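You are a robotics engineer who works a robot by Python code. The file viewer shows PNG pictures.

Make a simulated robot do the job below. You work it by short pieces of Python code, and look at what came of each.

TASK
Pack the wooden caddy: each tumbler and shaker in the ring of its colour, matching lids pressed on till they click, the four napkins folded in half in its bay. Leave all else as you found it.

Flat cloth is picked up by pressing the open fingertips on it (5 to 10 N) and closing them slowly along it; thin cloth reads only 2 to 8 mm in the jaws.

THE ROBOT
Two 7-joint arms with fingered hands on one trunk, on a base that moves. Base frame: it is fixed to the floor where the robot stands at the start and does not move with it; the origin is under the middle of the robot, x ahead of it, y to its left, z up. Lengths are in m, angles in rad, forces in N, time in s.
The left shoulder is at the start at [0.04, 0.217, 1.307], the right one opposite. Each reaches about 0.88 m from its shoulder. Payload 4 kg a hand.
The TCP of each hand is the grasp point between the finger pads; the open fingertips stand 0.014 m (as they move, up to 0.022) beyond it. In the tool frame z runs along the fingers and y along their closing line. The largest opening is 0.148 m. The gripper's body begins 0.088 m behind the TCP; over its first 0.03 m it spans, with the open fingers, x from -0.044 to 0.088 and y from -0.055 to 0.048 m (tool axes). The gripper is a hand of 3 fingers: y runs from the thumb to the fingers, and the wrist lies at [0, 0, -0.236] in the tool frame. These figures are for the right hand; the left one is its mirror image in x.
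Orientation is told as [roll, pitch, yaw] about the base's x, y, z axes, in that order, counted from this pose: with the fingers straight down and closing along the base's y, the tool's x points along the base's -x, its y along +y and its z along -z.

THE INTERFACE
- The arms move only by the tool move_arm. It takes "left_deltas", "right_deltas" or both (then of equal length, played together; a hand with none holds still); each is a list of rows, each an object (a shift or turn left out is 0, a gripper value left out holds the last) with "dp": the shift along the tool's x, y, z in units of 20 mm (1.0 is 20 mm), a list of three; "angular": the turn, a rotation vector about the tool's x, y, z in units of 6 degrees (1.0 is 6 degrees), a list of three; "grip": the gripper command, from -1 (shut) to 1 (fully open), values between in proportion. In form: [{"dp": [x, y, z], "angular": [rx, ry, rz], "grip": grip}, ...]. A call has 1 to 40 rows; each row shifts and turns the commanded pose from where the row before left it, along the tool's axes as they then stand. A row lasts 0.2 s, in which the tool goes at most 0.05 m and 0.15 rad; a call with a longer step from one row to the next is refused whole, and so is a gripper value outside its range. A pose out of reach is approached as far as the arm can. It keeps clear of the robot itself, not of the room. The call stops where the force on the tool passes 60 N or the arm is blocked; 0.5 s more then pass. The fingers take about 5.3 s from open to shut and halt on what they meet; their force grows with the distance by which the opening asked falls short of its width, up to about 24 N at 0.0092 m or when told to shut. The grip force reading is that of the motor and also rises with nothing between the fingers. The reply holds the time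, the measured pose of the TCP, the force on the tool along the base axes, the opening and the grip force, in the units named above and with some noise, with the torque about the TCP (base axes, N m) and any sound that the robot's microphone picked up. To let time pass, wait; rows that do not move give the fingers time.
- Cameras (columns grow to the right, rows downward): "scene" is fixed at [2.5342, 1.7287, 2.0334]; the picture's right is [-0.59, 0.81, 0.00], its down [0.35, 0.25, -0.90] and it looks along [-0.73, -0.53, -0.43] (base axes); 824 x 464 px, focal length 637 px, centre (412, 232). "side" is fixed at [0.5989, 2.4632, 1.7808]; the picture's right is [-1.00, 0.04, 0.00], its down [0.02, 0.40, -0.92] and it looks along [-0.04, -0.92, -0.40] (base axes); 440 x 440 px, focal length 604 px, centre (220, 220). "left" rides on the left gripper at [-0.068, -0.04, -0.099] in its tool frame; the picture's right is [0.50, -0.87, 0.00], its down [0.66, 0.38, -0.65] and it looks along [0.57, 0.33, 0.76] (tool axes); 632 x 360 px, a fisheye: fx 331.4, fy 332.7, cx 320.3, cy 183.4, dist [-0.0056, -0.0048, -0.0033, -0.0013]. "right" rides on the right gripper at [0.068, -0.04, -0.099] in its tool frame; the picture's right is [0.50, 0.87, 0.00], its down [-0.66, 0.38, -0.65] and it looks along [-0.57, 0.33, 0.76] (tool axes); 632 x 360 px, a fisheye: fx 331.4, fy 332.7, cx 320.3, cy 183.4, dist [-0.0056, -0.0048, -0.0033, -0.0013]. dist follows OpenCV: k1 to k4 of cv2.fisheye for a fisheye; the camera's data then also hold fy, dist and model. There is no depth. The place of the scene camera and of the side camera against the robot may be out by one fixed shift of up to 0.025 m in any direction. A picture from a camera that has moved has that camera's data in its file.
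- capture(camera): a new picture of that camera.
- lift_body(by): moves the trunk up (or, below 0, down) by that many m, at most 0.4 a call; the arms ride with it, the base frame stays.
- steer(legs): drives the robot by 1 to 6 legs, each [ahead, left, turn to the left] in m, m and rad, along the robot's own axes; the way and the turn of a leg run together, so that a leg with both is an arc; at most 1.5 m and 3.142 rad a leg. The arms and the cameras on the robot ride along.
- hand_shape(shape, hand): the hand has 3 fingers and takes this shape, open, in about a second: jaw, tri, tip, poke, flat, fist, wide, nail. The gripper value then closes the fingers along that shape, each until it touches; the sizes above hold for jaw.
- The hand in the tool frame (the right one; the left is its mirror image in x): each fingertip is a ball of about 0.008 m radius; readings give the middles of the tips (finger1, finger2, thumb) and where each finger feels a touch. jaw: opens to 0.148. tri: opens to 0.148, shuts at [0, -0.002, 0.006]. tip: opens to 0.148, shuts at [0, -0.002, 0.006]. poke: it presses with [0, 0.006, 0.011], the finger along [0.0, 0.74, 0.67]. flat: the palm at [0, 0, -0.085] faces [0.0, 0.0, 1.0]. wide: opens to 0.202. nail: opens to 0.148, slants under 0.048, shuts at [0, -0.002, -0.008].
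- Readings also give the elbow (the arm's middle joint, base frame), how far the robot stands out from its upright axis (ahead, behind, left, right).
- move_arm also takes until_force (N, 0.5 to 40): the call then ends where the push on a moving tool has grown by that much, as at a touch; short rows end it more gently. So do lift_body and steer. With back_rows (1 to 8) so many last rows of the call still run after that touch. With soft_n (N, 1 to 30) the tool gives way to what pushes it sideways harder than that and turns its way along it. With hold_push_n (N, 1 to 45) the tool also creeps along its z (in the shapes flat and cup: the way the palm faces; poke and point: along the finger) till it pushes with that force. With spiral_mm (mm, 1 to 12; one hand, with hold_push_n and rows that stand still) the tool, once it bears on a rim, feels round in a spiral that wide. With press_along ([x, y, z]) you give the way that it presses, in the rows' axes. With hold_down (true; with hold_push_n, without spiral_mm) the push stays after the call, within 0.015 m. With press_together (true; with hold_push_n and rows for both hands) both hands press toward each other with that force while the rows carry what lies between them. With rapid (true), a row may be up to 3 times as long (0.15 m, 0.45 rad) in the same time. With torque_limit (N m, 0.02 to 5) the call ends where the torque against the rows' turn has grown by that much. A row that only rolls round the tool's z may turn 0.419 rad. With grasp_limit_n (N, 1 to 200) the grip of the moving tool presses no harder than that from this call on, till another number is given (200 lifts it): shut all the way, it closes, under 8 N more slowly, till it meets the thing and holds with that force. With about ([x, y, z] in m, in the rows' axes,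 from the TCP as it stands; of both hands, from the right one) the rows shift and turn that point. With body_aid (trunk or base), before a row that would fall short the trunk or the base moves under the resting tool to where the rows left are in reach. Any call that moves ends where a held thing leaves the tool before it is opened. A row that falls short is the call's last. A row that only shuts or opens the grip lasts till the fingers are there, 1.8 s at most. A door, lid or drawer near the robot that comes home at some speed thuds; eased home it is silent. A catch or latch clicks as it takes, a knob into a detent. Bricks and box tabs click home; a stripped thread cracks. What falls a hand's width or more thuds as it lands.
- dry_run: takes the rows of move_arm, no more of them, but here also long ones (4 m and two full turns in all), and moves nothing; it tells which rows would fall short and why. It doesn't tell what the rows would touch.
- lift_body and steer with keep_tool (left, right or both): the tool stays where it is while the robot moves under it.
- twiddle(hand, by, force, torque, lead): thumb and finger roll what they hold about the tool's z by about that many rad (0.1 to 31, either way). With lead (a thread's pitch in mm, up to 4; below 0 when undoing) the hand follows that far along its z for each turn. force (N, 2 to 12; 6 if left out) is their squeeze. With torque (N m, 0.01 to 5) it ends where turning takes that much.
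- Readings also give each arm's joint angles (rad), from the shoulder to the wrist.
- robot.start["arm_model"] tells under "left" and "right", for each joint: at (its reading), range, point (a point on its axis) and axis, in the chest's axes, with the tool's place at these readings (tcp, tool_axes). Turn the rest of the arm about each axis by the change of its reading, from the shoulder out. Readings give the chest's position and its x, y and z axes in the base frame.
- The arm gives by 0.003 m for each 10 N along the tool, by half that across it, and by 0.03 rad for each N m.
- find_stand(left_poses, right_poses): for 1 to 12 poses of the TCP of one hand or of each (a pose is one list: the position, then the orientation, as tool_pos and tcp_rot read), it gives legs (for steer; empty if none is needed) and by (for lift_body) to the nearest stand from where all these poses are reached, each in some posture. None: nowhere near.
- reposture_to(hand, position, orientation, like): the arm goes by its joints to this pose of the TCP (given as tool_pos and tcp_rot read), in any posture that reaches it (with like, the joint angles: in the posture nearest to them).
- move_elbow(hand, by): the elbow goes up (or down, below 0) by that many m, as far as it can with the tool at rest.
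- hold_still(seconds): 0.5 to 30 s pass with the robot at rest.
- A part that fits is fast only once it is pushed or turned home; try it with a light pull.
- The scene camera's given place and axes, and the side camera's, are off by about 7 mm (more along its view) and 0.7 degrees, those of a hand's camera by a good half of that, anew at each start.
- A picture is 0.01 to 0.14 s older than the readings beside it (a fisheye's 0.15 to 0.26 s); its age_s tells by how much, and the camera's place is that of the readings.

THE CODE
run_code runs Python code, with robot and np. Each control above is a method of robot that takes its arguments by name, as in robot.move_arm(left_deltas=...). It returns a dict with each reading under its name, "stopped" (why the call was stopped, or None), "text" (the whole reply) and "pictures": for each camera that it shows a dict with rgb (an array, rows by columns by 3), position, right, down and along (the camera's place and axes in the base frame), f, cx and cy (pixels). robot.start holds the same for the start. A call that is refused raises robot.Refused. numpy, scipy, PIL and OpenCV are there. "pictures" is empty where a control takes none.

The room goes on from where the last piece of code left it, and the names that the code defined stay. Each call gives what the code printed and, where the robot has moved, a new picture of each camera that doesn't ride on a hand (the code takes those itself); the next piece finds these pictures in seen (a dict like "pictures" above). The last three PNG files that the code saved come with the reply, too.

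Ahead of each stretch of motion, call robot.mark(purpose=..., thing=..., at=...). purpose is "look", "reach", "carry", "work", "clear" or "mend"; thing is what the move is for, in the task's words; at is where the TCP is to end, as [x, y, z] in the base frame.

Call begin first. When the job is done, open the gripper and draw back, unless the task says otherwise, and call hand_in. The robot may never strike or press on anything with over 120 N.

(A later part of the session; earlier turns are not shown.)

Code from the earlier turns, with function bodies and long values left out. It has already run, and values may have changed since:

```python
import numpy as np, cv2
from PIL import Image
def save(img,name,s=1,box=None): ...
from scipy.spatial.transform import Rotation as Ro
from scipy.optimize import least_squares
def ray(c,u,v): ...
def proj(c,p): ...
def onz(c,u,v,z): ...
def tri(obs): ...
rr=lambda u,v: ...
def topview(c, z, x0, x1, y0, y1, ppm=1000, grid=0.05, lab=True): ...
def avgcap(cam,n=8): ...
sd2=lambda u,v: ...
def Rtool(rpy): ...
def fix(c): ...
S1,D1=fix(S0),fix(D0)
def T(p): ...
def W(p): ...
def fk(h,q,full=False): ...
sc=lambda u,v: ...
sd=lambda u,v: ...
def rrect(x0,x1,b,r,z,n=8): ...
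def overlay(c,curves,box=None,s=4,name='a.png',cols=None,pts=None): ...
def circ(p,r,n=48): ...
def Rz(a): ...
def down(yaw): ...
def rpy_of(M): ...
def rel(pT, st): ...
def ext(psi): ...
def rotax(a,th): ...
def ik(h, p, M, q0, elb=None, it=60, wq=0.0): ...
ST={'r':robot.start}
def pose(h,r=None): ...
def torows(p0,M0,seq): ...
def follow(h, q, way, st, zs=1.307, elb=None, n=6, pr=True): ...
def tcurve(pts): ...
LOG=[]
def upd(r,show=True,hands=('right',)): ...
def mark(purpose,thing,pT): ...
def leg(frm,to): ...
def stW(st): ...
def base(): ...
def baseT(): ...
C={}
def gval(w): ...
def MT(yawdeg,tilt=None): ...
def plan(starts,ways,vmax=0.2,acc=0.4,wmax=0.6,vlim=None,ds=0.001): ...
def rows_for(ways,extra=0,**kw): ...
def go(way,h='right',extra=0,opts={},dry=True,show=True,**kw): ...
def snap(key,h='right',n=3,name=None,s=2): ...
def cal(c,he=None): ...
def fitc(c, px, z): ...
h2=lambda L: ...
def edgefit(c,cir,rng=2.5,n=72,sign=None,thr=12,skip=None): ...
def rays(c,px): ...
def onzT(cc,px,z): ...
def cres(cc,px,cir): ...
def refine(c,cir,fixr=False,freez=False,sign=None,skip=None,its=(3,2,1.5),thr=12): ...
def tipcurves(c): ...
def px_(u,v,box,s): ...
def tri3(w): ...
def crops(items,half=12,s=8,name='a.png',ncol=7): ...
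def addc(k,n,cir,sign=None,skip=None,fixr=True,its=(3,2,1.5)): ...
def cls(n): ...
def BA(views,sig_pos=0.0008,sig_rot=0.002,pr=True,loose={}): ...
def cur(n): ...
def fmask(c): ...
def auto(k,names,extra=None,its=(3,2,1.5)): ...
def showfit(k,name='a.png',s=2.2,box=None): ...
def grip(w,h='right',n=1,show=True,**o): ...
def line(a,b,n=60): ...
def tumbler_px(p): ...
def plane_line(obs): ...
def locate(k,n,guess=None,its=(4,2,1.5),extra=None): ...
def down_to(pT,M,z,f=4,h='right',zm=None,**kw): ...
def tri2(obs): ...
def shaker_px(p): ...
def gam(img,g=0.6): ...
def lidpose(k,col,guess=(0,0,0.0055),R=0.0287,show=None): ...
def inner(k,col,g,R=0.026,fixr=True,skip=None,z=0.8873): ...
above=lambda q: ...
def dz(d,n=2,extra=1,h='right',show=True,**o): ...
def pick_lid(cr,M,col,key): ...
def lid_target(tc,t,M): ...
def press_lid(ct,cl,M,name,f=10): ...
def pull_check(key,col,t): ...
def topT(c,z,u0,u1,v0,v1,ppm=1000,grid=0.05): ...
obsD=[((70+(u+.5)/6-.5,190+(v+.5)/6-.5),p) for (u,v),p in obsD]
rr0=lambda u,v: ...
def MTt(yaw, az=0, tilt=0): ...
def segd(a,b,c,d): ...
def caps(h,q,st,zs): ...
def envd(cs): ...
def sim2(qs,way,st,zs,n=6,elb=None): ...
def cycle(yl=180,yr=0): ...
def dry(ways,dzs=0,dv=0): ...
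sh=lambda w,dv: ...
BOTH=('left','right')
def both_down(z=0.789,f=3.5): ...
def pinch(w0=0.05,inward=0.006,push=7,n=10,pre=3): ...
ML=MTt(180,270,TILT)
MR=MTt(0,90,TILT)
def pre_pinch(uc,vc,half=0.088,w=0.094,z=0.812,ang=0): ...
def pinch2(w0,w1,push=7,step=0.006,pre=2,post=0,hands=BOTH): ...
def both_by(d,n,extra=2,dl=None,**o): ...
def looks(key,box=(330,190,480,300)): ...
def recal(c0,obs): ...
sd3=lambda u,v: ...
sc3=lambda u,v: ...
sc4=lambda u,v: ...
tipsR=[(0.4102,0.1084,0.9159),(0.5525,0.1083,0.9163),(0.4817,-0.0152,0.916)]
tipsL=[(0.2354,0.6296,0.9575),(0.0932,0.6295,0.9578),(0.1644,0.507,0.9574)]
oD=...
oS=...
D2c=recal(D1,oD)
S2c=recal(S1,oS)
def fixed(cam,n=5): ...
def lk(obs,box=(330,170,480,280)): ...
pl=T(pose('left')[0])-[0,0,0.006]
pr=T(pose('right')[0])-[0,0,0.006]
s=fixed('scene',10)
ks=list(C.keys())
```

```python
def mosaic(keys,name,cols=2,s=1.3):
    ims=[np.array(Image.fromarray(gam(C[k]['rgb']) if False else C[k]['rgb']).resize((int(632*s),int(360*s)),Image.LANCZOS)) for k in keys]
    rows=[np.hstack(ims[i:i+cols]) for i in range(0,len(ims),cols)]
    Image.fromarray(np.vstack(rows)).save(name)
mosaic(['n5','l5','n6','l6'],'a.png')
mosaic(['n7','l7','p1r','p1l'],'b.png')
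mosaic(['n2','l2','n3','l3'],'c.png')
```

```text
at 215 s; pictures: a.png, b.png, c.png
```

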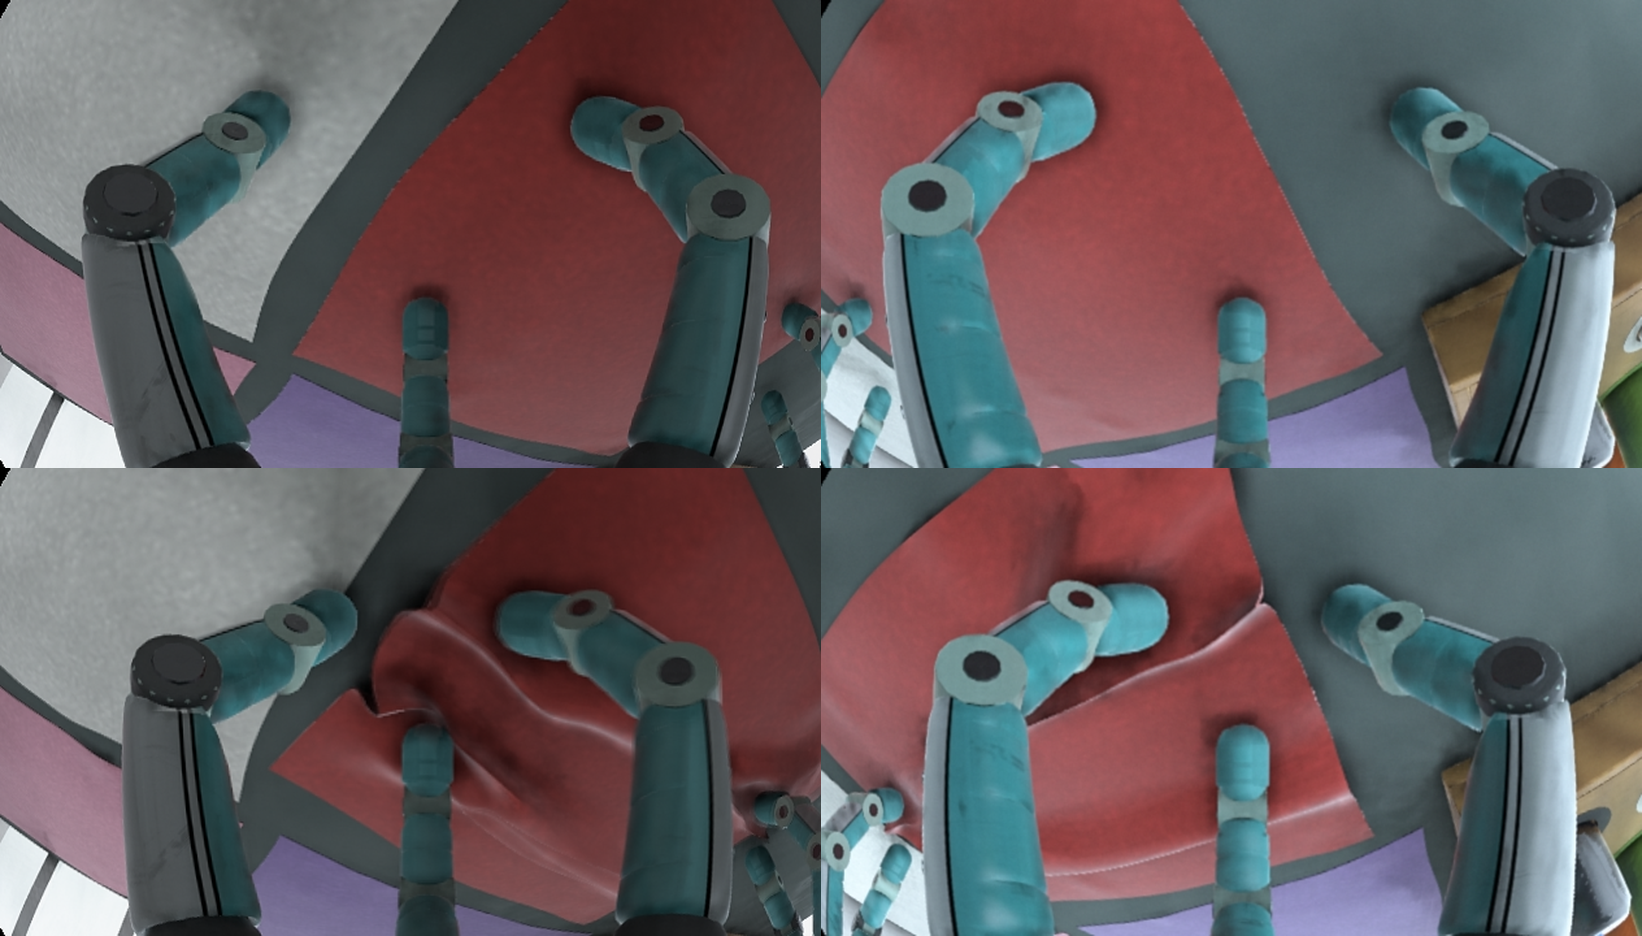

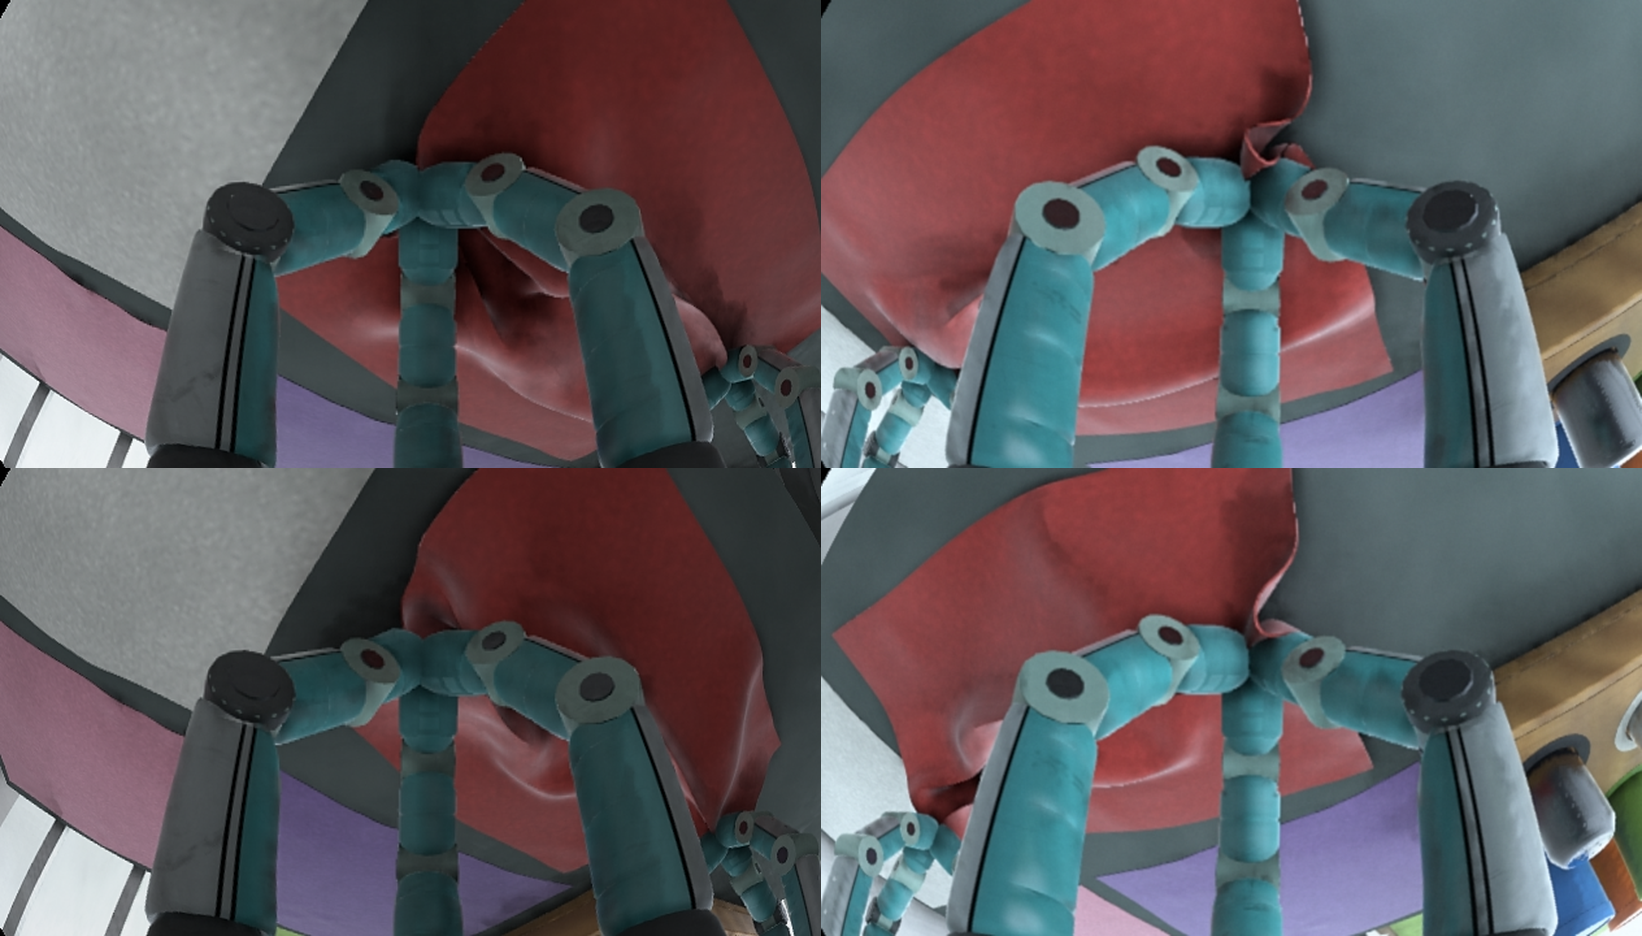

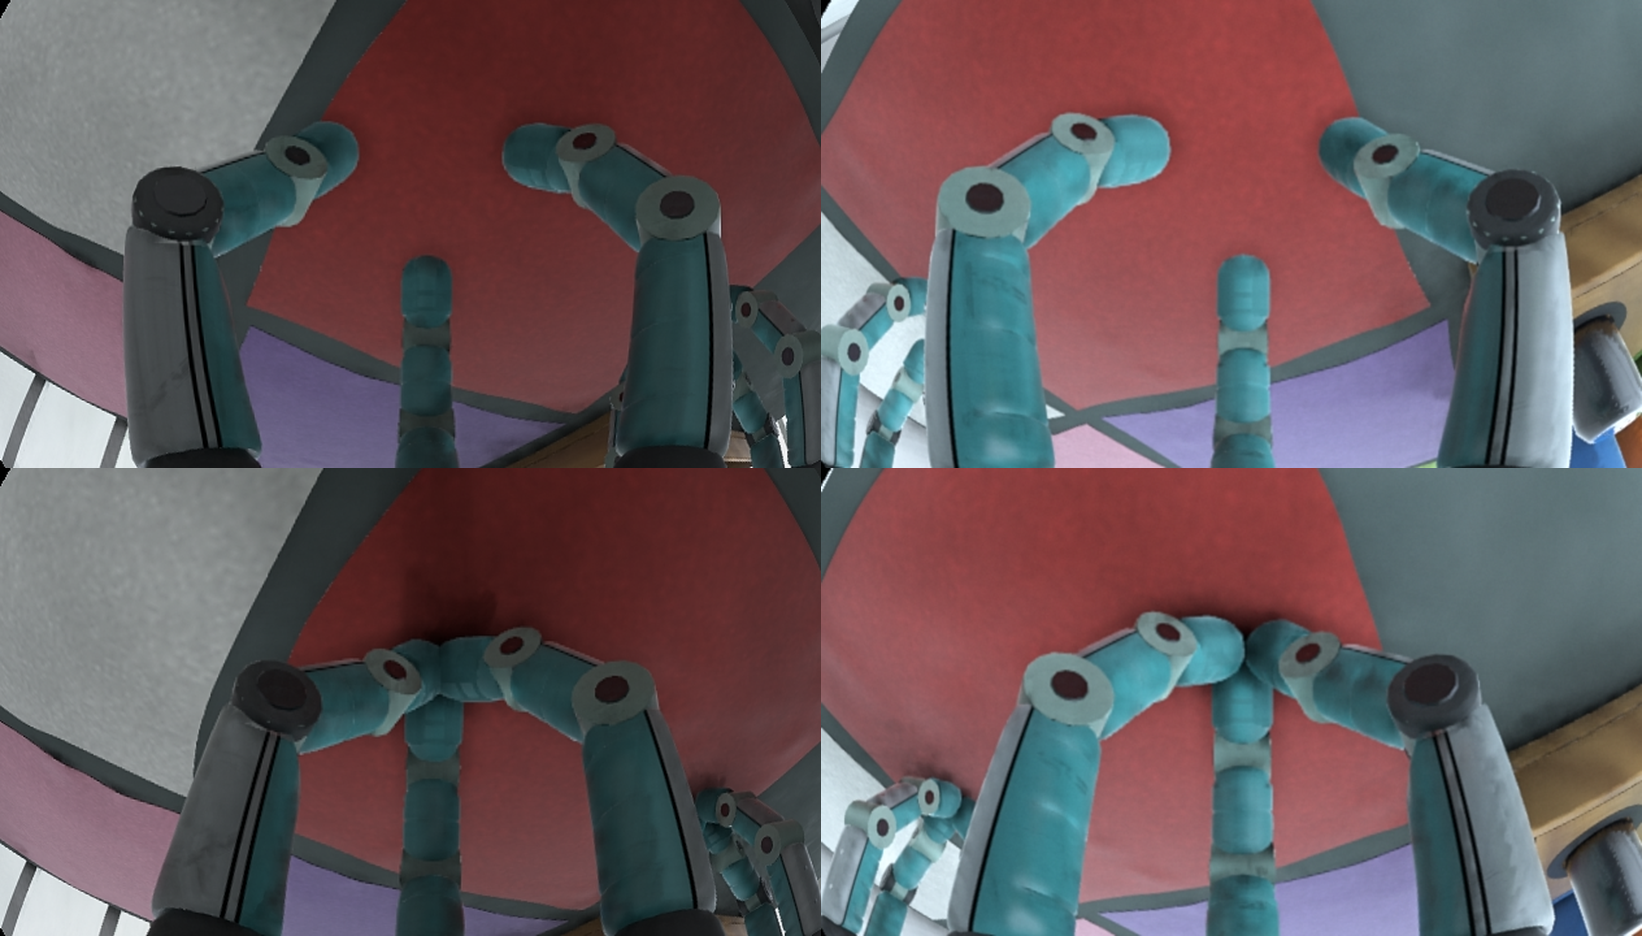

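```python
ims=[]
for a in (['n5','n6','n7'],['l5','l6','l7']):
    ims.append(np.hstack([topT(C[k],0.782,0.56,0.84,0.02,0.36,1600) for k in a]))
Image.fromarray(np.vstack(ims)).save('a.png')
save(gam(C['n6']['rgb']),'b.png',4,box=(200,40,520,300))
save(gam(C['l6']['rgb']),'c.png',4,box=(140,20,460,340))
```

```text
at 215 s; pictures: a.png, b.png, c.png
```

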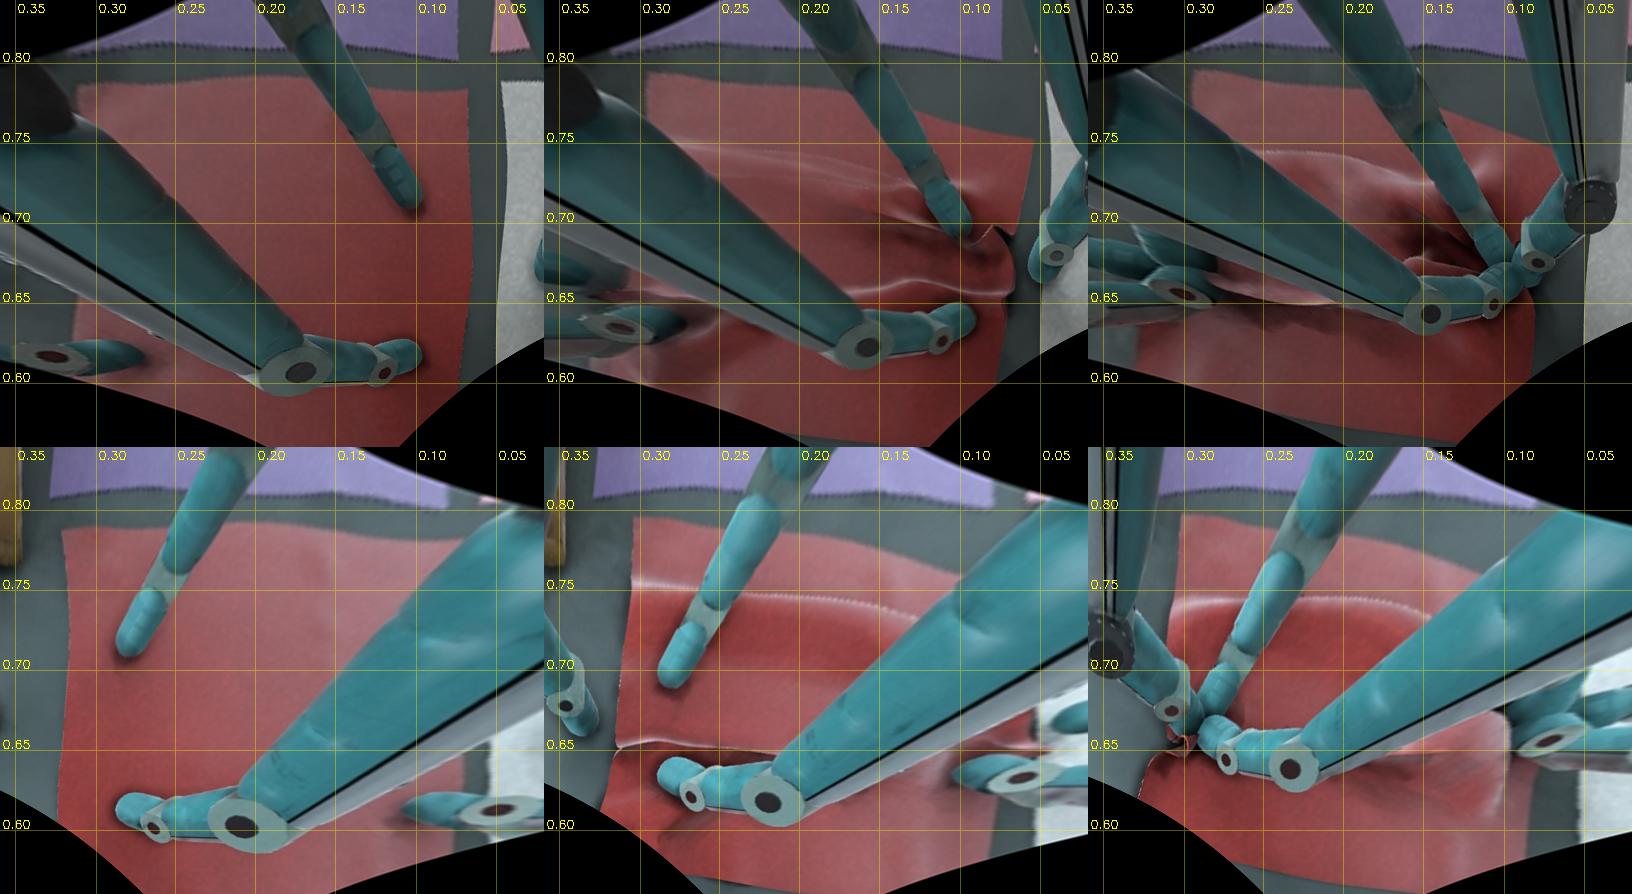

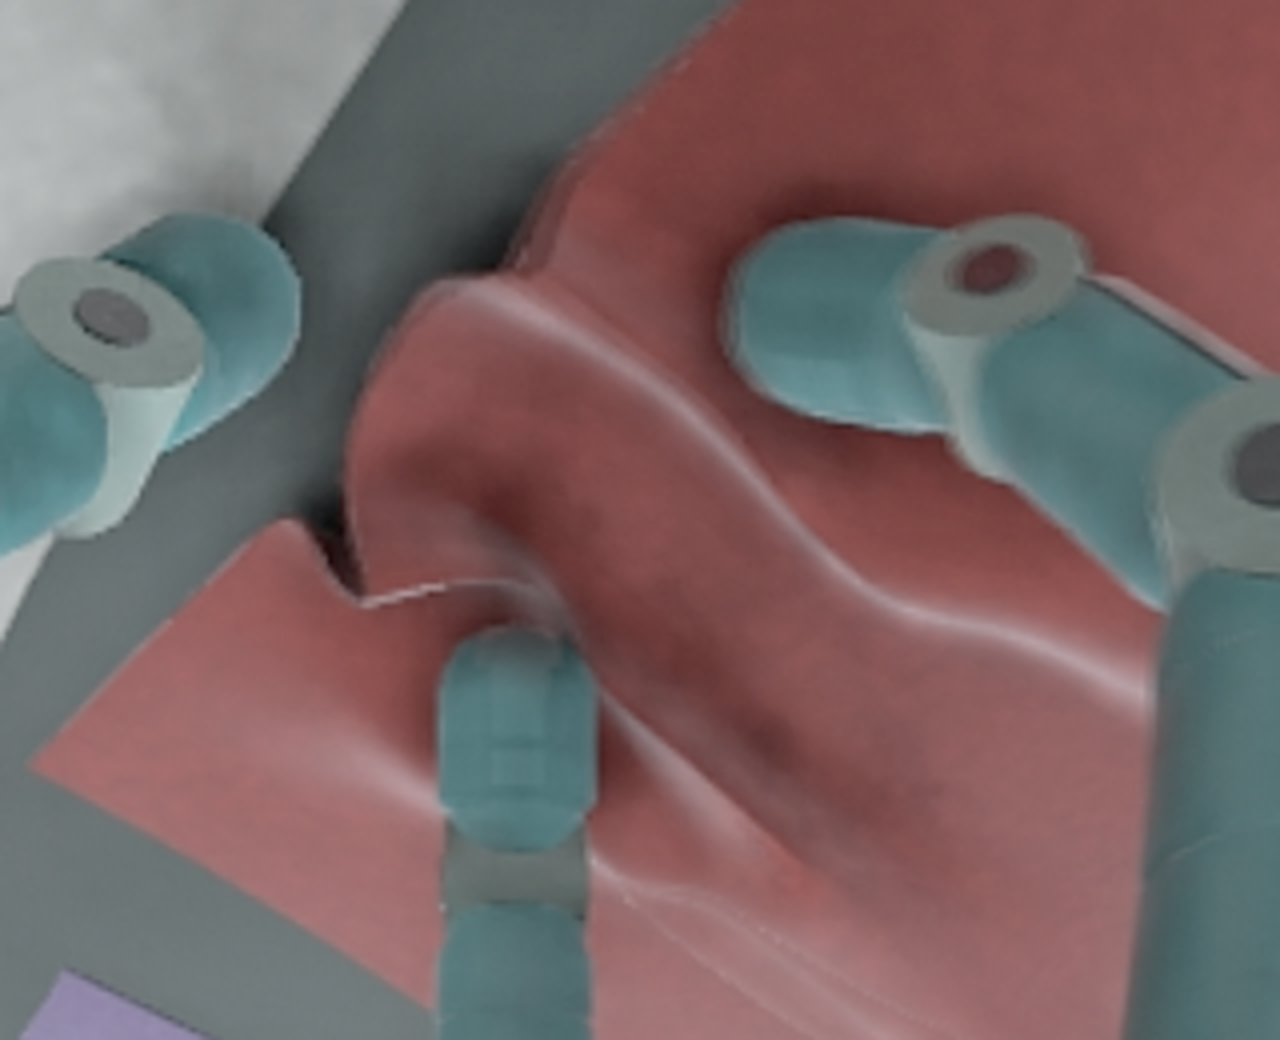

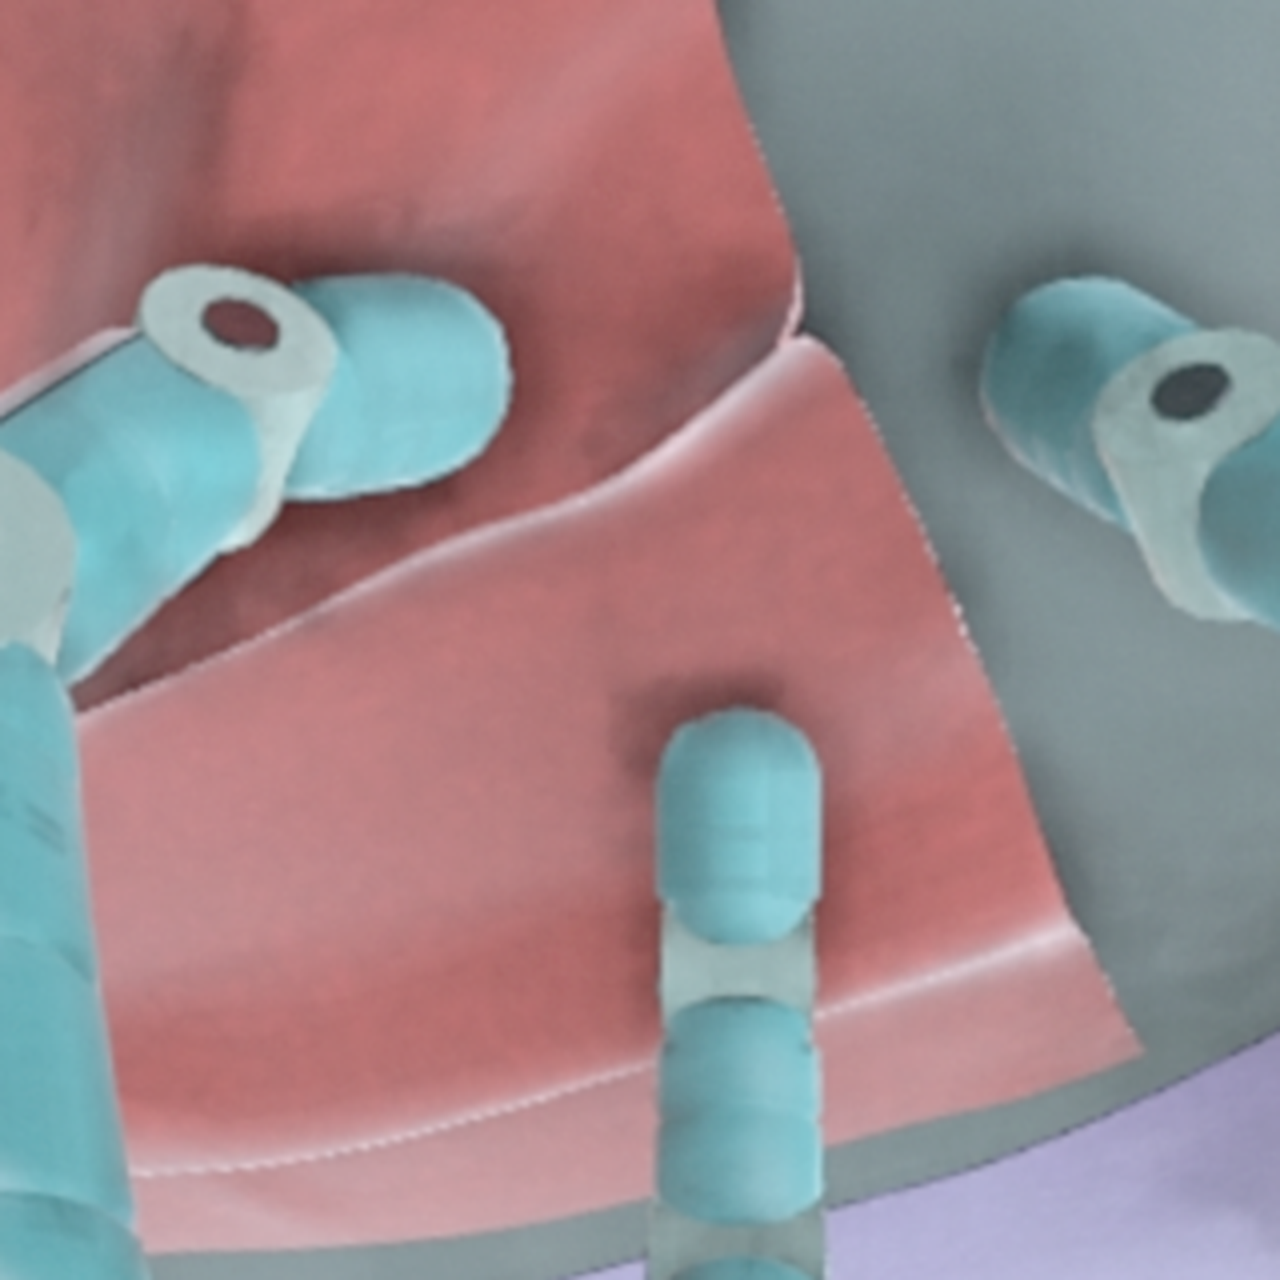

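```python
for r in LOG[-12:-2]:
    print('-----',r.get('time'))
    for l in r['text'].split('\n'):
        if any(x in l for x in ('touch','moment','fingertips','ft_force','tcp_rot','felt','press','push')): print('  ',l[:260])
```

```text
----- 189.6
   left_tcp_rot: [-0.002, -0.003, -3.0]
   left_ft_force: [-0.4, -0.4, 0.8]
   left_moment: [0.04, -0.09, 0.02]
   left_fingertips: [[-0.029, 0.0158, 0.0057], [0.0275, 0.0166, 0.0067], [-0.0004, -0.0325, 0.0065]]
   right_tcp_rot: [0.002, 0.002, 0.147]
   right_ft_force: [-0.8, -0.2, 0.7]
   right_moment: [0.0, -0.21, -0.02]
   right_fingertips: [[0.0292, 0.0169, 0.0062], [-0.0287, 0.0176, 0.0064], [0.0002, -0.0332, 0.0059]]
----- 191.3
   left_tcp_rot: [-0.003, -0.004, -3.0]
   left_ft_force: [-0.1, -2.4, 6.1]
   left_moment: [0.16, -0.02, 0.01]
   left_fingertips: [[-0.0258, 0.015, 0.0065], [0.025, 0.0137, 0.0053], [0.0006, -0.0305, 0.0058]]
   right_tcp_rot: [0.002, 0.0, 0.147]
   right_ft_force: [-0.5, 0.2, 5.7]
   right_moment: [0.03, -0.05, -0.01]
   right_fingertips: [[0.024, 0.0141, 0.0052], [-0.0245, 0.0143, 0.0048], [0.0, -0.0282, 0.005]]
----- 192.5
   left_tcp_rot: [-0.003, -0.004, -3.0]
   left_ft_force: [-0.3, -1.4, 5.8]
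   left_moment: [0.11, 0.03, 0.0]
   left_fingertips: [[-0.021, 0.0118, 0.0053], [0.0195, 0.0128, 0.0049], [0.0003, -0.0257, 0.0049]]
   right_tcp_rot: [0.003, 0.0, 0.147]
   right_ft_force: [-1.2, 1.1, 5.8]
   right_moment: [-0.01, -0.14, -0.02]
   right_fingertips: [[0.0216, 0.0119, 0.0052], [-0.0215, 0.0123, 0.0049], [-0.0001, -0.0239, 0.0052]]
----- 193.6
   left_tcp_rot: [-0.003, -0.004, -3.0]
   left_ft_force: [-0.1, -1.4, 6.0]
   left_moment: [0.13, -0.02, 0.01]
   left_fingertips: [[-0.0171, 0.0094, 0.0049], [0.0182, 0.0097, 0.0049], [0.0007, -0.0193, 0.0057]]
   right_tcp_rot: [0.003, 0.0, 0.147]
   right_ft_force: [-1.3, 1.7, 7.0]
   right_moment: [-0.03, -0.1, -0.04]
   right_fingertips: [[0.017, 0.0098, 0.0045], [-0.0174, 0.01, 0.0057], [-0.0006, -0.0193, 0.0034]]
----- 195.5
   left_tcp_rot: [-0.003, -0.004, -3.0]
   left_ft_force: [-0.7, -0.1, 6.6]
   left_moment: [0.05, -0.04, 0.0]
   left_fingertips: [[-0.0084, 0.0039, 0.005], [0.0048, 0.0027, 0.0048], [0.0003, -0.0104, 0.0049]]
   right_tcp_rot: [0.002, 0.002, 0.147]
   right_ft_force: [0.5, -0.8, 0.1]
   right_moment: [0.16, -0.03, -0.01]
   right_fingertips: [[0.0056, 0.0066, 0.0008], [-0.0054, 0.005, 0.0006], [-0.0006, -0.0015, 0.0031]]
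----- 197.7
   left_tcp_rot: [-0.005, -0.005, -2.998]
   left_ft_force: [-0.3, -0.1, -0.6]
   left_moment: [0.01, -0.06, 0.0]
   left_fingertips: [[-0.0069, 0.0029, 0.0073], [0.0063, 0.0037, 0.0069], [0.0001, -0.0065, 0.0071]]
   right_tcp_rot: [0.002, 0.003, 0.147]
   right_ft_force: [-1.2, 0.4, -0.1]
   right_moment: [-0.07, -0.21, -0.02]
   right_fingertips: [[0.0068, 0.0042, 0.008], [-0.0069, 0.0043, 0.0074], [-0.0001, -0.0067, 0.0073]]
----- 201.6
   left_tcp_rot: [-0.063, 0.004, -3.0]
   left_ft_force: [-0.4, -0.8, 0.2]
   left_moment: [0.13, -0.09, 0.0]
   left_fingertips: [[-0.0479, 0.0277, 0.0066], [0.0478, 0.0282, 0.0065], [-0.0001, -0.0544, 0.0062]]
   right_tcp_rot: [-0.061, -0.002, 0.147]
   right_ft_force: [-0.8, 0.7, -0.4]
   right_moment: [-0.15, -0.13, 0.0]
   right_fingertips: [[0.048, 0.0284, 0.006], [-0.0478, 0.0279, 0.0059], [0.0001, -0.0555, 0.0052]]
----- 203.2
   left_tcp_rot: [-0.061, 0.002, -3.0]
   left_ft_force: [-0.6, -0.2, 1.8]
   left_moment: [0.01, -0.01, -0.01]
   left_fingertips: [[-0.0484, 0.0276, 0.0062], [0.0478, 0.0282, 0.0065], [-0.0001, -0.0544, 0.0062]]
   left_touch: [[-0.0484, 0.0335, 0.0146], -, -]
   right_tcp_rot: [-0.059, 0.0, 0.147]
   right_ft_force: [-0.3, 0.5, 1.0]
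   right_moment: [-0.06, -0.06, -0.01]
   right_fingertips: [[0.0463, 0.0283, 0.0058], [-0.0478, 0.0279, 0.0059], [0.0001, -0.0555, 0.0052]]
----- 205.6
   left_tcp_rot: [-0.063, 0.005, -2.999]
   left_ft_force: [-0.7, 2.0, 5.6]
   left_moment: [-0.07, -0.08, 0.0]
   left_fingertips: [[-0.0238, 0.0144, 0.004], [0.0242, 0.0138, 0.0048], [-0.0009, -0.034, 0.0054]]
   left_touch: [[-0.0205, 0.017, 0.0143], -, -]
   right_tcp_rot: [-0.063, -0.004, 0.148]
   right_ft_force: [-0.9, -3.2, 10.8]
   right_moment: [-0.03, 0.06, 0.03]
   right_fingertips: [[0.0268, 0.0142, 0.005], [-0.0281, 0.0152, 0.0052], [0.0002, -0.0333, 0.0061]]
   right_touch: [[0.0235, 0.0166, 0.0155], [-0.0248, 0.019, 0.0152], -]
----- 209.4
   left_tcp_rot: [-0.066, 0.003, -2.998]
   left_ft_force: [-0.6, 2.2, 7.6]
   left_moment: [0.11, -0.02, 0.0]
   left_fingertips: [[-0.0063, 0.0024, 0.0017], [0.0063, -0.0002, -0.0006], [0.0, -0.0106, 0.0023]]
   right_tcp_rot: [-0.068, -0.007, 0.147]
   right_ft_force: [0.5, -3.2, 7.7]
   right_moment: [-0.16, -0.02, -0.02]
   right_fingertips: [[0.0044, -0.0006, 0.0004], [-0.0039, 0.0025, 0.0015], [0.0008, -0.009, 0.004]]
at 215 s; pictures: none, as the robot has not moved
```

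```python
qs0={h:np.array(ST['r'][h+'_joint angles']) for h in BOTH}
def wayB(d=0.17,yl=0,yr=0,tl=(150,35),tr=(210,25)):
    uL,uR=0.918+d/2,0.918-d/2
    return [
     ('flat',{'left':((0.64,0.30,0.82),MT(180)),'right':((0.69,0.08,0.82),MT(0))}),
     ('pinch',{'left':((0.775,0.261,0.795),MT(90)),'right':((0.775,0.125,0.795),MT(90))}),
     ('up',{'left':((0.72,0.29,1.08),MTt(90,180,20)),'right':((0.72,0.12,1.08),MTt(90,180,20))}),
     ('mid',{'left':((0.76,0.66,1.10),MTt(45+yl/2,160,25)),'right':((0.66,0.53,1.10),MTt(45+yr/2,200,25))}),
     ('high',{'left':((uL,0.69,1.09),MTt(yl,*tl)),'right':((uR,0.69,1.09),MTt(yr,*tr))}),
     ('S',{'left':((uL,0.56,0.92),MTt(yl,*tl)),'right':((uR,0.56,0.92),MTt(yr,*tr))}),
     ('end',{'left':((uL,0.67,0.81),MTt(yl,*tl)),'right':((uR,0.67,0.81),MTt(yr,*tr))}),
    ]
for st in [(0.29,0.46,0.0),(0.29,0.52,0)]:
    print('==',st); sim2(qs0,wayB(),st,1.2596)
```

```text
== (0.29, 0.46, 0.0)
flat arms 0.087 wr-wr
    left  [ 1.04 -0.19 -1.63  1.43 -2.68  1.86  2.62] err 0.000 mg 0.18(j5) elb [0.63 0.58 1.08] 0.09 hand-table
    right [ 0.34  0.88 -0.47  1.83  1.65 -2.09 -0.36] err 0.000 mg 0.68(j4) elb [ 0.43 -0.03  1.04] 0.09 hand-table
pinch arms 0.029 wr-wr
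    left  [ 1.14 -0.39 -1.75  0.52 -2.22  1.5   0.62] err 0.068 mg 0.01(j2) elb [0.62 0.51 1.12] 0.002 cam-cup
    right [ 0.54  0.62 -0.53  1.5   1.51 -2.13 -2.03] err 0.000 mg 0.73(j6) elb [0.51 0.04 1.01] 0.065 hand-table
up arms 0.034 wr-wr
    left  [ 1.76 -0.22 -1.63  1.59 -2.33  1.89  1.21] err 0.000 mg 0.18(j2) elb [0.67 0.57 1.32] 0.016 fing-cup
    right [ 0.93  1.1  -0.58  2.26  2.18 -2.37 -1.34] err 0.000 mg 0.25(j4) elb [ 0.49 -0.08  1.17] 0.099 up-wall
mid arms 0.039 wr-wr
    left  [ 1.89  0.94 -1.79  2.24 -2.18  1.47  0.14] err 0.000 mg 0.27(j4) elb [0.56 0.95 1.33] 0.214 fing-cup
    right [ 1.61  0.06 -1.41  2.2   2.06 -2.21  0.52] err 0.000 mg 0.31(j4) elb [0.69 0.25 1.28] 0.123 up-wall
high arms 0.039 wr-hand
    left  [ 1.71  0.66 -1.77  1.22 -1.72  1.05 -1.31] err 0.000 mg 0.80(j3) elb [0.63 0.88 1.3 ] 0.116 fing-rail
    right [ 1.42 -0.33 -1.16  1.11  1.55 -1.95  0.36] err 0.000 mg 0.07(j2) elb [0.66 0.39 1.22] 0.241 fing-cup
S arms 0.039 wr-hand
    left  [ 1.43  0.39 -1.82  1.12 -1.97  0.76 -0.89] err 0.000 mg 0.75(j3) elb [0.67 0.79 1.2 ] 0.037 fing-rail
    right [ 1.07  0.06 -1.27  1.51  1.28 -1.77  0.28] err 0.000 mg 0.46(j2) elb [0.65 0.25 1.09] 0.05 fing-cup
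end arms 0.032 fore-wr
    left  [ 1.18  0.44 -1.68  0.8  -1.64  0.61 -1.45] err 0.000 mg 0.76(j4) elb [0.64 0.8  1.12] 0.022 hand-table
    right [ 0.96 -0.31 -1.36  0.85  0.98 -1.32  0.01] err 0.000 mg 0.09(j2) elb [0.61 0.38 1.07] 0.031 cam-table
== (0.29, 0.52, 0)
flat arms 0.087 wr-wr
    left  [ 1.03 -0.37 -1.62  1.16 -2.66  1.82  2.56] err 0.000 mg 0.03(j2) elb [0.61 0.58 1.09] 0.09 hand-table
    right [ 0.28  0.94 -0.35  1.72  1.64 -2.03 -0.57] err 0.000 mg 0.80(j4) elb [0.42 0.01 1.05] 0.09 hand-table
pinch arms 0.078 wr-wr
    left  [ 1.1  -0.39 -1.6   0.04 -2.32  1.48  0.43] err 0.303 mg 0.01(j4) elb [0.62 0.57 1.11] -0.052 fing-cup
    right [ 0.53  0.68 -0.45  1.41  1.5  -2.07 -2.21] err 0.000 mg 0.79(j6) elb [0.5  0.08 1.02] 0.065 hand-table
up arms 0.272 up-up
    left  [ 1.51 -0.39  0.69  0.32 -1.3   2.57 -2.69] err 1.068 mg 0.01(j2) elb [0.67 0.61 1.26] 0.266 wr-rail
    right [ 0.74  1.2  -0.37  2.17  2.12 -2.26 -1.62] err 0.000 mg 0.35(j4) elb [ 0.45 -0.03  1.17] 0.112 hand-table
mid arms -0.007 up-fing
    left  [ 1.3  -0.39  0.89  2.5   0.66  2.66 -2.99] err 0.340 mg 0.01(j4) elb [0.67 0.62 1.19] 0.229 wr-rail
    right [ 1.59  0.22 -1.37  2.36  2.09 -2.23  0.51] err 0.000 mg 0.16(j4) elb [0.69 0.25 1.27] 0.155 up-wall
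high arms -0.054 up-fing
    left  [ 1.14 -0.22  0.48  1.25  2.15  2.28 -2.64] err 0.075 mg 0.18(j2) elb [0.67 0.67 1.14] 0.116 fing-rail
    right [ 1.4  -0.16 -1.17  1.36  1.64 -2.04  0.46] err 0.000 mg 0.25(j2) elb [0.68 0.39 1.21] 0.241 fing-cup
S arms -0.048 fore-hand
    left  [ 0.89 -0.39  0.41  1.06  2.45  1.6  -2.18] err 0.003 mg 0.01(j2) elb [0.61 0.61 1.07] 0.036 fing-rail
    right [ 1.02  0.2  -1.21  1.65  1.31 -1.81  0.25] err 0.000 mg 0.60(j2) elb [0.64 0.26 1.08] 0.05 fing-cup
end arms -0.033 fore-wr
    left  [ 0.84 -0.19  0.56  0.83  2.71  1.33 -2.32] err 0.000 mg 0.16(j5) elb [0.61 0.68 1.04] 0.022 hand-table
    right [ 0.91 -0.12 -1.3   1.14  0.98 -1.45  0.06] err 0.000 mg 0.28(j2) elb [0.62 0.37 1.04] 0.031 cam-table
at 215 s; pictures: none, as the robot has not moved
```

```python
print('FL',lk([('s',565,567),('d',1400,308),('n9l',742,-3)]))
print('FL',lk([('s',565,567),('d',1400,308)]))
print('NL',lk([('s',675,470),('d',1449,265),('n9r',1153,424)]))
print('FR',lk([('s',253,413),('d',1327,149),('n9r',507,267)]))
print('NR',lk([('s',373,493),('n9r',752,147)]))
for st in [(0.284,0.362,np.radians(-1.8))]:
    print('==',st); qs=sim2(qs0,wayB()[:3],st,1.2596)
for st in [(0.284,0.56,np.radians(-1.8)),(0.284,0.62,np.radians(-1.8))]:
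    print('==',st); w=wayB()[2:]; 
    w[0]=('up',{h:(np.array(p)+[0,st[1]-0.362,0],M) for h,(p,M) in w[0][1].items()})
    w[1]=('mid',{'left':((0.84,0.68,1.12),MTt(45,160,25)),'right':((0.72,0.56,1.12),MTt(45,200,25))})
    sim2(qs,w,st,1.2596)
```

```text
FL (array([0.6723, 0.3222, 0.8061]), np.float64(52.4))
FL (array([0.6762, 0.2835, 0.7953]), np.float64(0.8))
NL (array([0.6382, 0.3488, 0.8668]), np.float64(0.9))
FR (array([0.7143, 0.0568, 0.8732]), np.float64(2.1))
NR (array([0.6618, 0.1221, 0.804 ]), np.float64(0.7))
== (0.284, 0.362, np.float64(-0.031415926535897934))
flat arms 0.087 wr-wr
    left  [ 1.05  0.12 -1.63  1.75 -2.7   1.89  2.65] err 0.000 mg 0.16(j5) elb [0.65 0.58 1.08] 0.09 hand-table
    right [ 0.5   0.71 -0.69  1.89  1.67 -2.24 -0.05] err 0.000 mg 0.62(j6) elb [ 0.47 -0.08  1.01] 0.045 up-wall
pinch arms 0.0 wr-wr
    left  [ 1.23 -0.11 -1.83  1.02 -2.17  1.44  0.83] err 0.000 mg 0.29(j2) elb [0.66 0.5  1.13] 0.028 cam-cup
    right [ 0.63  0.44 -0.67  1.51  1.49 -2.21 -1.81] err 0.000 mg 0.65(j6) elb [ 0.53 -0.    1.  ] 0.065 hand-table
up arms 0.006 wr-wr
    left  [ 1.82  0.08 -1.69  1.92 -2.27  1.8   1.32] err 0.000 mg 0.48(j2) elb [0.68 0.56 1.35] 0.064 fing-cup
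    right [ 1.2   0.83 -0.91  2.3   2.24 -2.49 -0.94] err 0.000 mg 0.21(j4) elb [ 0.56 -0.12  1.18] 0.056 up-wall
== (0.284, 0.56, np.float64(-0.031415926535897934))
up arms 0.034 wr-wr
    left  [ 1.82  0.08 -1.69  1.92 -2.27  1.8   1.32] err 0.000 mg 0.48(j2) elb [0.68 0.76 1.35] 0.212 fing-cup
    right [ 1.2   0.83 -0.91  2.3   2.24 -2.49 -0.94] err 0.000 mg 0.21(j4) elb [0.56 0.08 1.18] 0.219 fing-cup
mid arms 0.038 wr-wr
    left  [ 1.92  0.66 -1.82  1.9  -2.07  1.4   0.13] err 0.000 mg 0.61(j4) elb [0.63 0.96 1.36] 0.215 fing-cup
    right [ 1.54  0.26 -1.27  2.14  2.06 -2.24  0.19] err 0.000 mg 0.37(j4) elb [0.67 0.26 1.26] 0.219 fing-cup
high arms 0.039 wr-hand
    left  [ 1.73  0.53 -1.81  1.26 -1.81  1.02 -1.04] err 0.000 mg 0.75(j3) elb [0.66 0.92 1.31] 0.116 fing-rail
    right [ 1.4  -0.08 -1.18  1.43  1.67 -2.03  0.44] err 0.000 mg 0.32(j2) elb [0.68 0.39 1.21] 0.241 fing-rail
S arms 0.039 wr-hand
    left  [ 1.43  0.2  -1.85  1.   -2.02  0.78 -0.75] err 0.000 mg 0.60(j2) elb [0.69 0.81 1.2 ] 0.037 fing-rail
    right [ 1.02  0.26 -1.19  1.67  1.33 -1.78  0.17] err 0.000 mg 0.66(j2) elb [0.63 0.26 1.08] 0.05 fing-cup
end arms 0.039 wr-hand
    left  [ 1.21  0.32 -1.79  0.82 -1.83  0.57 -1.08] err 0.000 mg 0.72(j2) elb [0.66 0.85 1.13] 0.022 hand-table
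    right [ 0.89 -0.05 -1.28  1.21  1.   -1.46  0.01] err 0.000 mg 0.35(j2) elb [0.61 0.38 1.04] 0.031 cam-table
== (0.284, 0.62, np.float64(-0.031415926535897934))
up arms 0.034 wr-wr
    left  [ 1.82  0.08 -1.69  1.92 -2.27  1.8   1.32] err 0.000 mg 0.48(j2) elb [0.68 0.82 1.35] 0.22 fing-cup
    right [ 1.2   0.83 -0.91  2.3   2.24 -2.49 -0.94] err 0.000 mg 0.21(j4) elb [0.56 0.14 1.18] 0.212 fing-cup
mid arms 0.038 wr-wr
    left  [ 1.9   0.51 -1.8   1.85 -2.1   1.43  0.23] err 0.000 mg 0.66(j4) elb [0.65 0.97 1.36] 0.225 fing-cup
    right [ 1.5   0.43 -1.21  2.24  2.09 -2.24  0.12] err 0.000 mg 0.27(j4) elb [0.65 0.26 1.25] 0.218 fing-cup
high arms 0.039 wr-hand
    left  [ 1.73  0.41 -1.81  1.23 -1.87  1.03 -0.93] err 0.000 mg 0.76(j3) elb [0.68 0.94 1.31] 0.116 fing-rail
    right [ 1.38  0.08 -1.17  1.6   1.74 -2.05  0.45] err 0.000 mg 0.48(j2) elb [0.68 0.39 1.2 ] 0.241 fing-rail
S arms 0.039 wr-hand
    left  [ 1.42  0.04 -1.84  0.85 -2.01  0.81 -0.76] err 0.000 mg 0.44(j2) elb [0.69 0.81 1.2 ] 0.037 fing-rail
    right [ 0.97  0.39 -1.11  1.75  1.36 -1.78  0.09] err 0.000 mg 0.76(j4) elb [0.61 0.28 1.07] 0.05 fing-cup
end arms 0.039 wr-hand
    left  [ 1.21  0.19 -1.8   0.76 -1.91  0.6  -0.97] err 0.000 mg 0.59(j2) elb [0.67 0.86 1.13] 0.022 hand-table
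    right [ 0.84  0.09 -1.2   1.37  1.01 -1.52 -0.03] err 0.000 mg 0.50(j2) elb [0.59 0.39 1.02] 0.031 cam-table
at 215 s; pictures: none, as the robot has not moved
```

```python
def pair(c,z,phi,half,yl,yr):
    e=np.array([-np.sin(np.radians(phi)),np.cos(np.radians(phi))])
    return {'left':(np.r_[np.array(c)+half*e,z],MT(yl)),'right':(np.r_[np.array(c)-half*e,z],MT(yr))}
c0=(0.664,0.191)
wy=[('a',pair(c0,0.94,-22,0.111,158,-22)),('b',pair(c0,0.885,14,0.111,180,0)),('c',pair(c0,0.805,14,0.111,180,0))]
sim2(qs0,wy,tuple(baseT()),1.2596)
print(dry({h:[w[1][h] for w in wy] for h in BOTH}))
for sp in (0.136,0.142,0.148,0.154):
    print(sp,dry({'left':[((0.70,0.29,0.86),MT(135)),((0.785,0.191+sp/2,0.80),MTt(90,180,3.5))],'right':[((0.70,0.09,0.86),MT(45)),((0.785,0.191-sp/2,0.80),MTt(90,180,3.5))]})[:400])
print(ML,MR)
```

```text
a arms 0.083 wr-wr
    left  [ 1.35  0.1  -1.56  1.68 -2.42  1.93  2.17] err 0.000 mg 0.44(j5) elb [0.69 0.57 1.18] 0.116 fing-cup
    right [ 0.84  0.97 -0.97  2.32  2.08 -2.27  0.79] err 0.000 mg 0.20(j4) elb [ 0.49 -0.15  1.12] 0.025 up-wall
b arms 0.075 wr-wr
    left  [ 1.16  0.11 -1.58  1.86 -2.64  2.    2.68] err 0.000 mg 0.23(j5) elb [0.67 0.58 1.11] 0.117 fing-cup
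    right [ 0.69  0.8  -0.82  2.    1.91 -2.31  0.15] err 0.000 mg 0.51(j4) elb [ 0.5  -0.11  1.06] 0.031 up-wall
c arms 0.086 wr-wr
    left  [ 1.02  0.11 -1.64  1.73 -2.72  1.86  2.66] err 0.000 mg 0.14(j5) elb [0.64 0.58 1.07] 0.075 hand-table
    right [ 0.49  0.69 -0.71  1.86  1.61 -2.18 -0.09] err 0.000 mg 0.65(j4) elb [ 0.47 -0.08  1.01] 0.07 up-wall
every row is in reach
left fingertips at the last pose, as now bent (base frame): [[0.582, 0.382, 0.803], [0.594, 0.386, 0.804], [0.587, 0.394, 0.803]]
right fingertips at the last pose, as now bent (base frame): [[0.667, 0.181, 0.803], [0.676, 0.184, 0.803], [0.674, 0.173, 0.802]]
0.136 every row is in reach
left fingertips at the last pose, as now bent (base frame): [[0.736, 0.374, 0.798], [0.741, 0.362, 0.799], [0.749, 0.369, 0.799]]
right fingertips at the last pose, as now bent (base frame): [[0.761, 0.229, 0.798], [0.758, 0.238, 0.798], [0.769, 0.236, 0.798]]
0.142 every row is in reach
left fingertips at the last pose, as now bent (base frame): [[0.736, 0.377, 0.798], [0.741, 0.365, 0.799], [0.749, 0.372, 0.799]]
right fingertips at the last pose, as now bent (base frame): [[0.762, 0.226, 0.798], [0.758, 0.235, 0.798], [0.77, 0.233, 0.798]]
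0.148 every row is in reach
left fingertips at the last pose, as now bent (base frame): [[0.735, 0.38, 0.798], [0.74, 0.367, 0.799], [0.748, 0.375, 0.799]]
right fingertips at the last pose, as now bent (base frame): [[0.762, 0.223, 0.798], [0.759, 0.232, 0.798], [0.77, 0.23, 0.798]]
0.154 every row is in reach
left fingertips at the last pose, as now bent (base frame): [[0.735, 0.383, 0.798], [0.74, 0.37, 0.799], [0.748, 0.378, 0.799]]
right fingertips at the last pose, as now bent (base frame): [[0.763, 0.22, 0.798], [0.759, 0.229, 0.798], [0.771, 0.227, 0.798]]
[[ 1.     -0.      0.    ]
 [-0.     -0.9981  0.061 ]
 [ 0.     -0.061  -0.9981]] [[-1.     -0.     -0.    ]
 [ 0.      0.9981 -0.061 ]
 [ 0.     -0.061  -0.9981]]
at 215 s; pictures: scene, side
```

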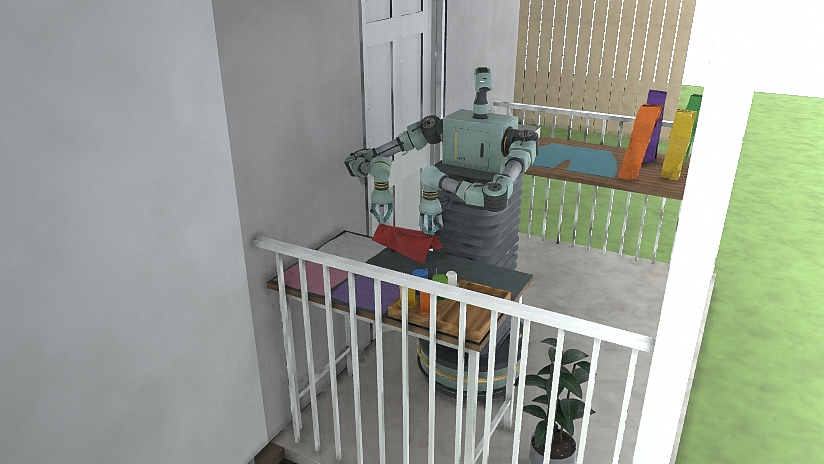

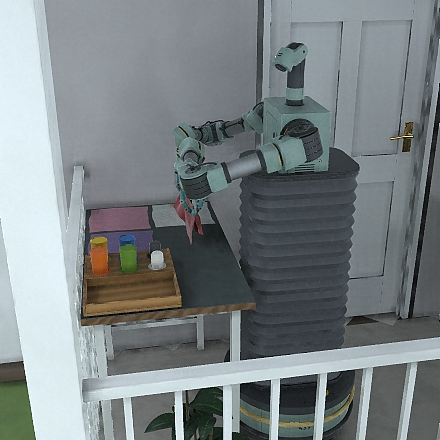

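```python
mark('mend','red napkin: spread it flat again',(0.691,0.083,0.805))
wy=[pair(c0,0.942,-20,0.111,160,-20),pair(c0,0.925,-14,0.111,164,-16),pair(c0,0.885,14,0.111,180,0)]
go({h:[w[h] for w in wy] for h in BOTH},vmax=0.1,extra=3)
looks('q1',box=(330,190,480,300))
```

```text
rows 12
t 216.7 stopped: stopped in row 6 (right hand): the held thing left the tool; the commanded pose is now the measured one | base [0.2293, 0.3989, 0.112] chest z 1.2592
  left T [0.6871 0.2989 0.9206] rpy [  0.1   0.2 165.4] F [0.2, -0.2, 0.1] M [0.03, 0.02, 0.02] w 0.0144 gf 24.1 q [1.285, 0.129, -1.56, 1.787, -2.498, 1.955, 2.361] elb [0.69 0.58 1.16]
  right T [0.6416 0.0832 0.9212] rpy [  0.1   0.1 -14.9] F [-0.3, 0.5, -0.4] M [-0.1, -0.05, -0.02] w 0.0 gf 5.7 q [0.763, 0.937, -0.915, 2.258, 2.023, -2.281, 0.607] elb [ 0.49 -0.15  1.1 ]
  extra {"left joints allow a turn about the tool's z of": [5.76, -0.873], "right joints allow a turn about the tool's z of": [2.443, -3.84], 'stops so far': '1, the hardest at 64 N', 'stopped in row 6 (right hand)': 'the held thing left the tool; the commanded pose is now the measured one'}
at 217 s; pictures: scene, side, a.png, b.png, c.png
```

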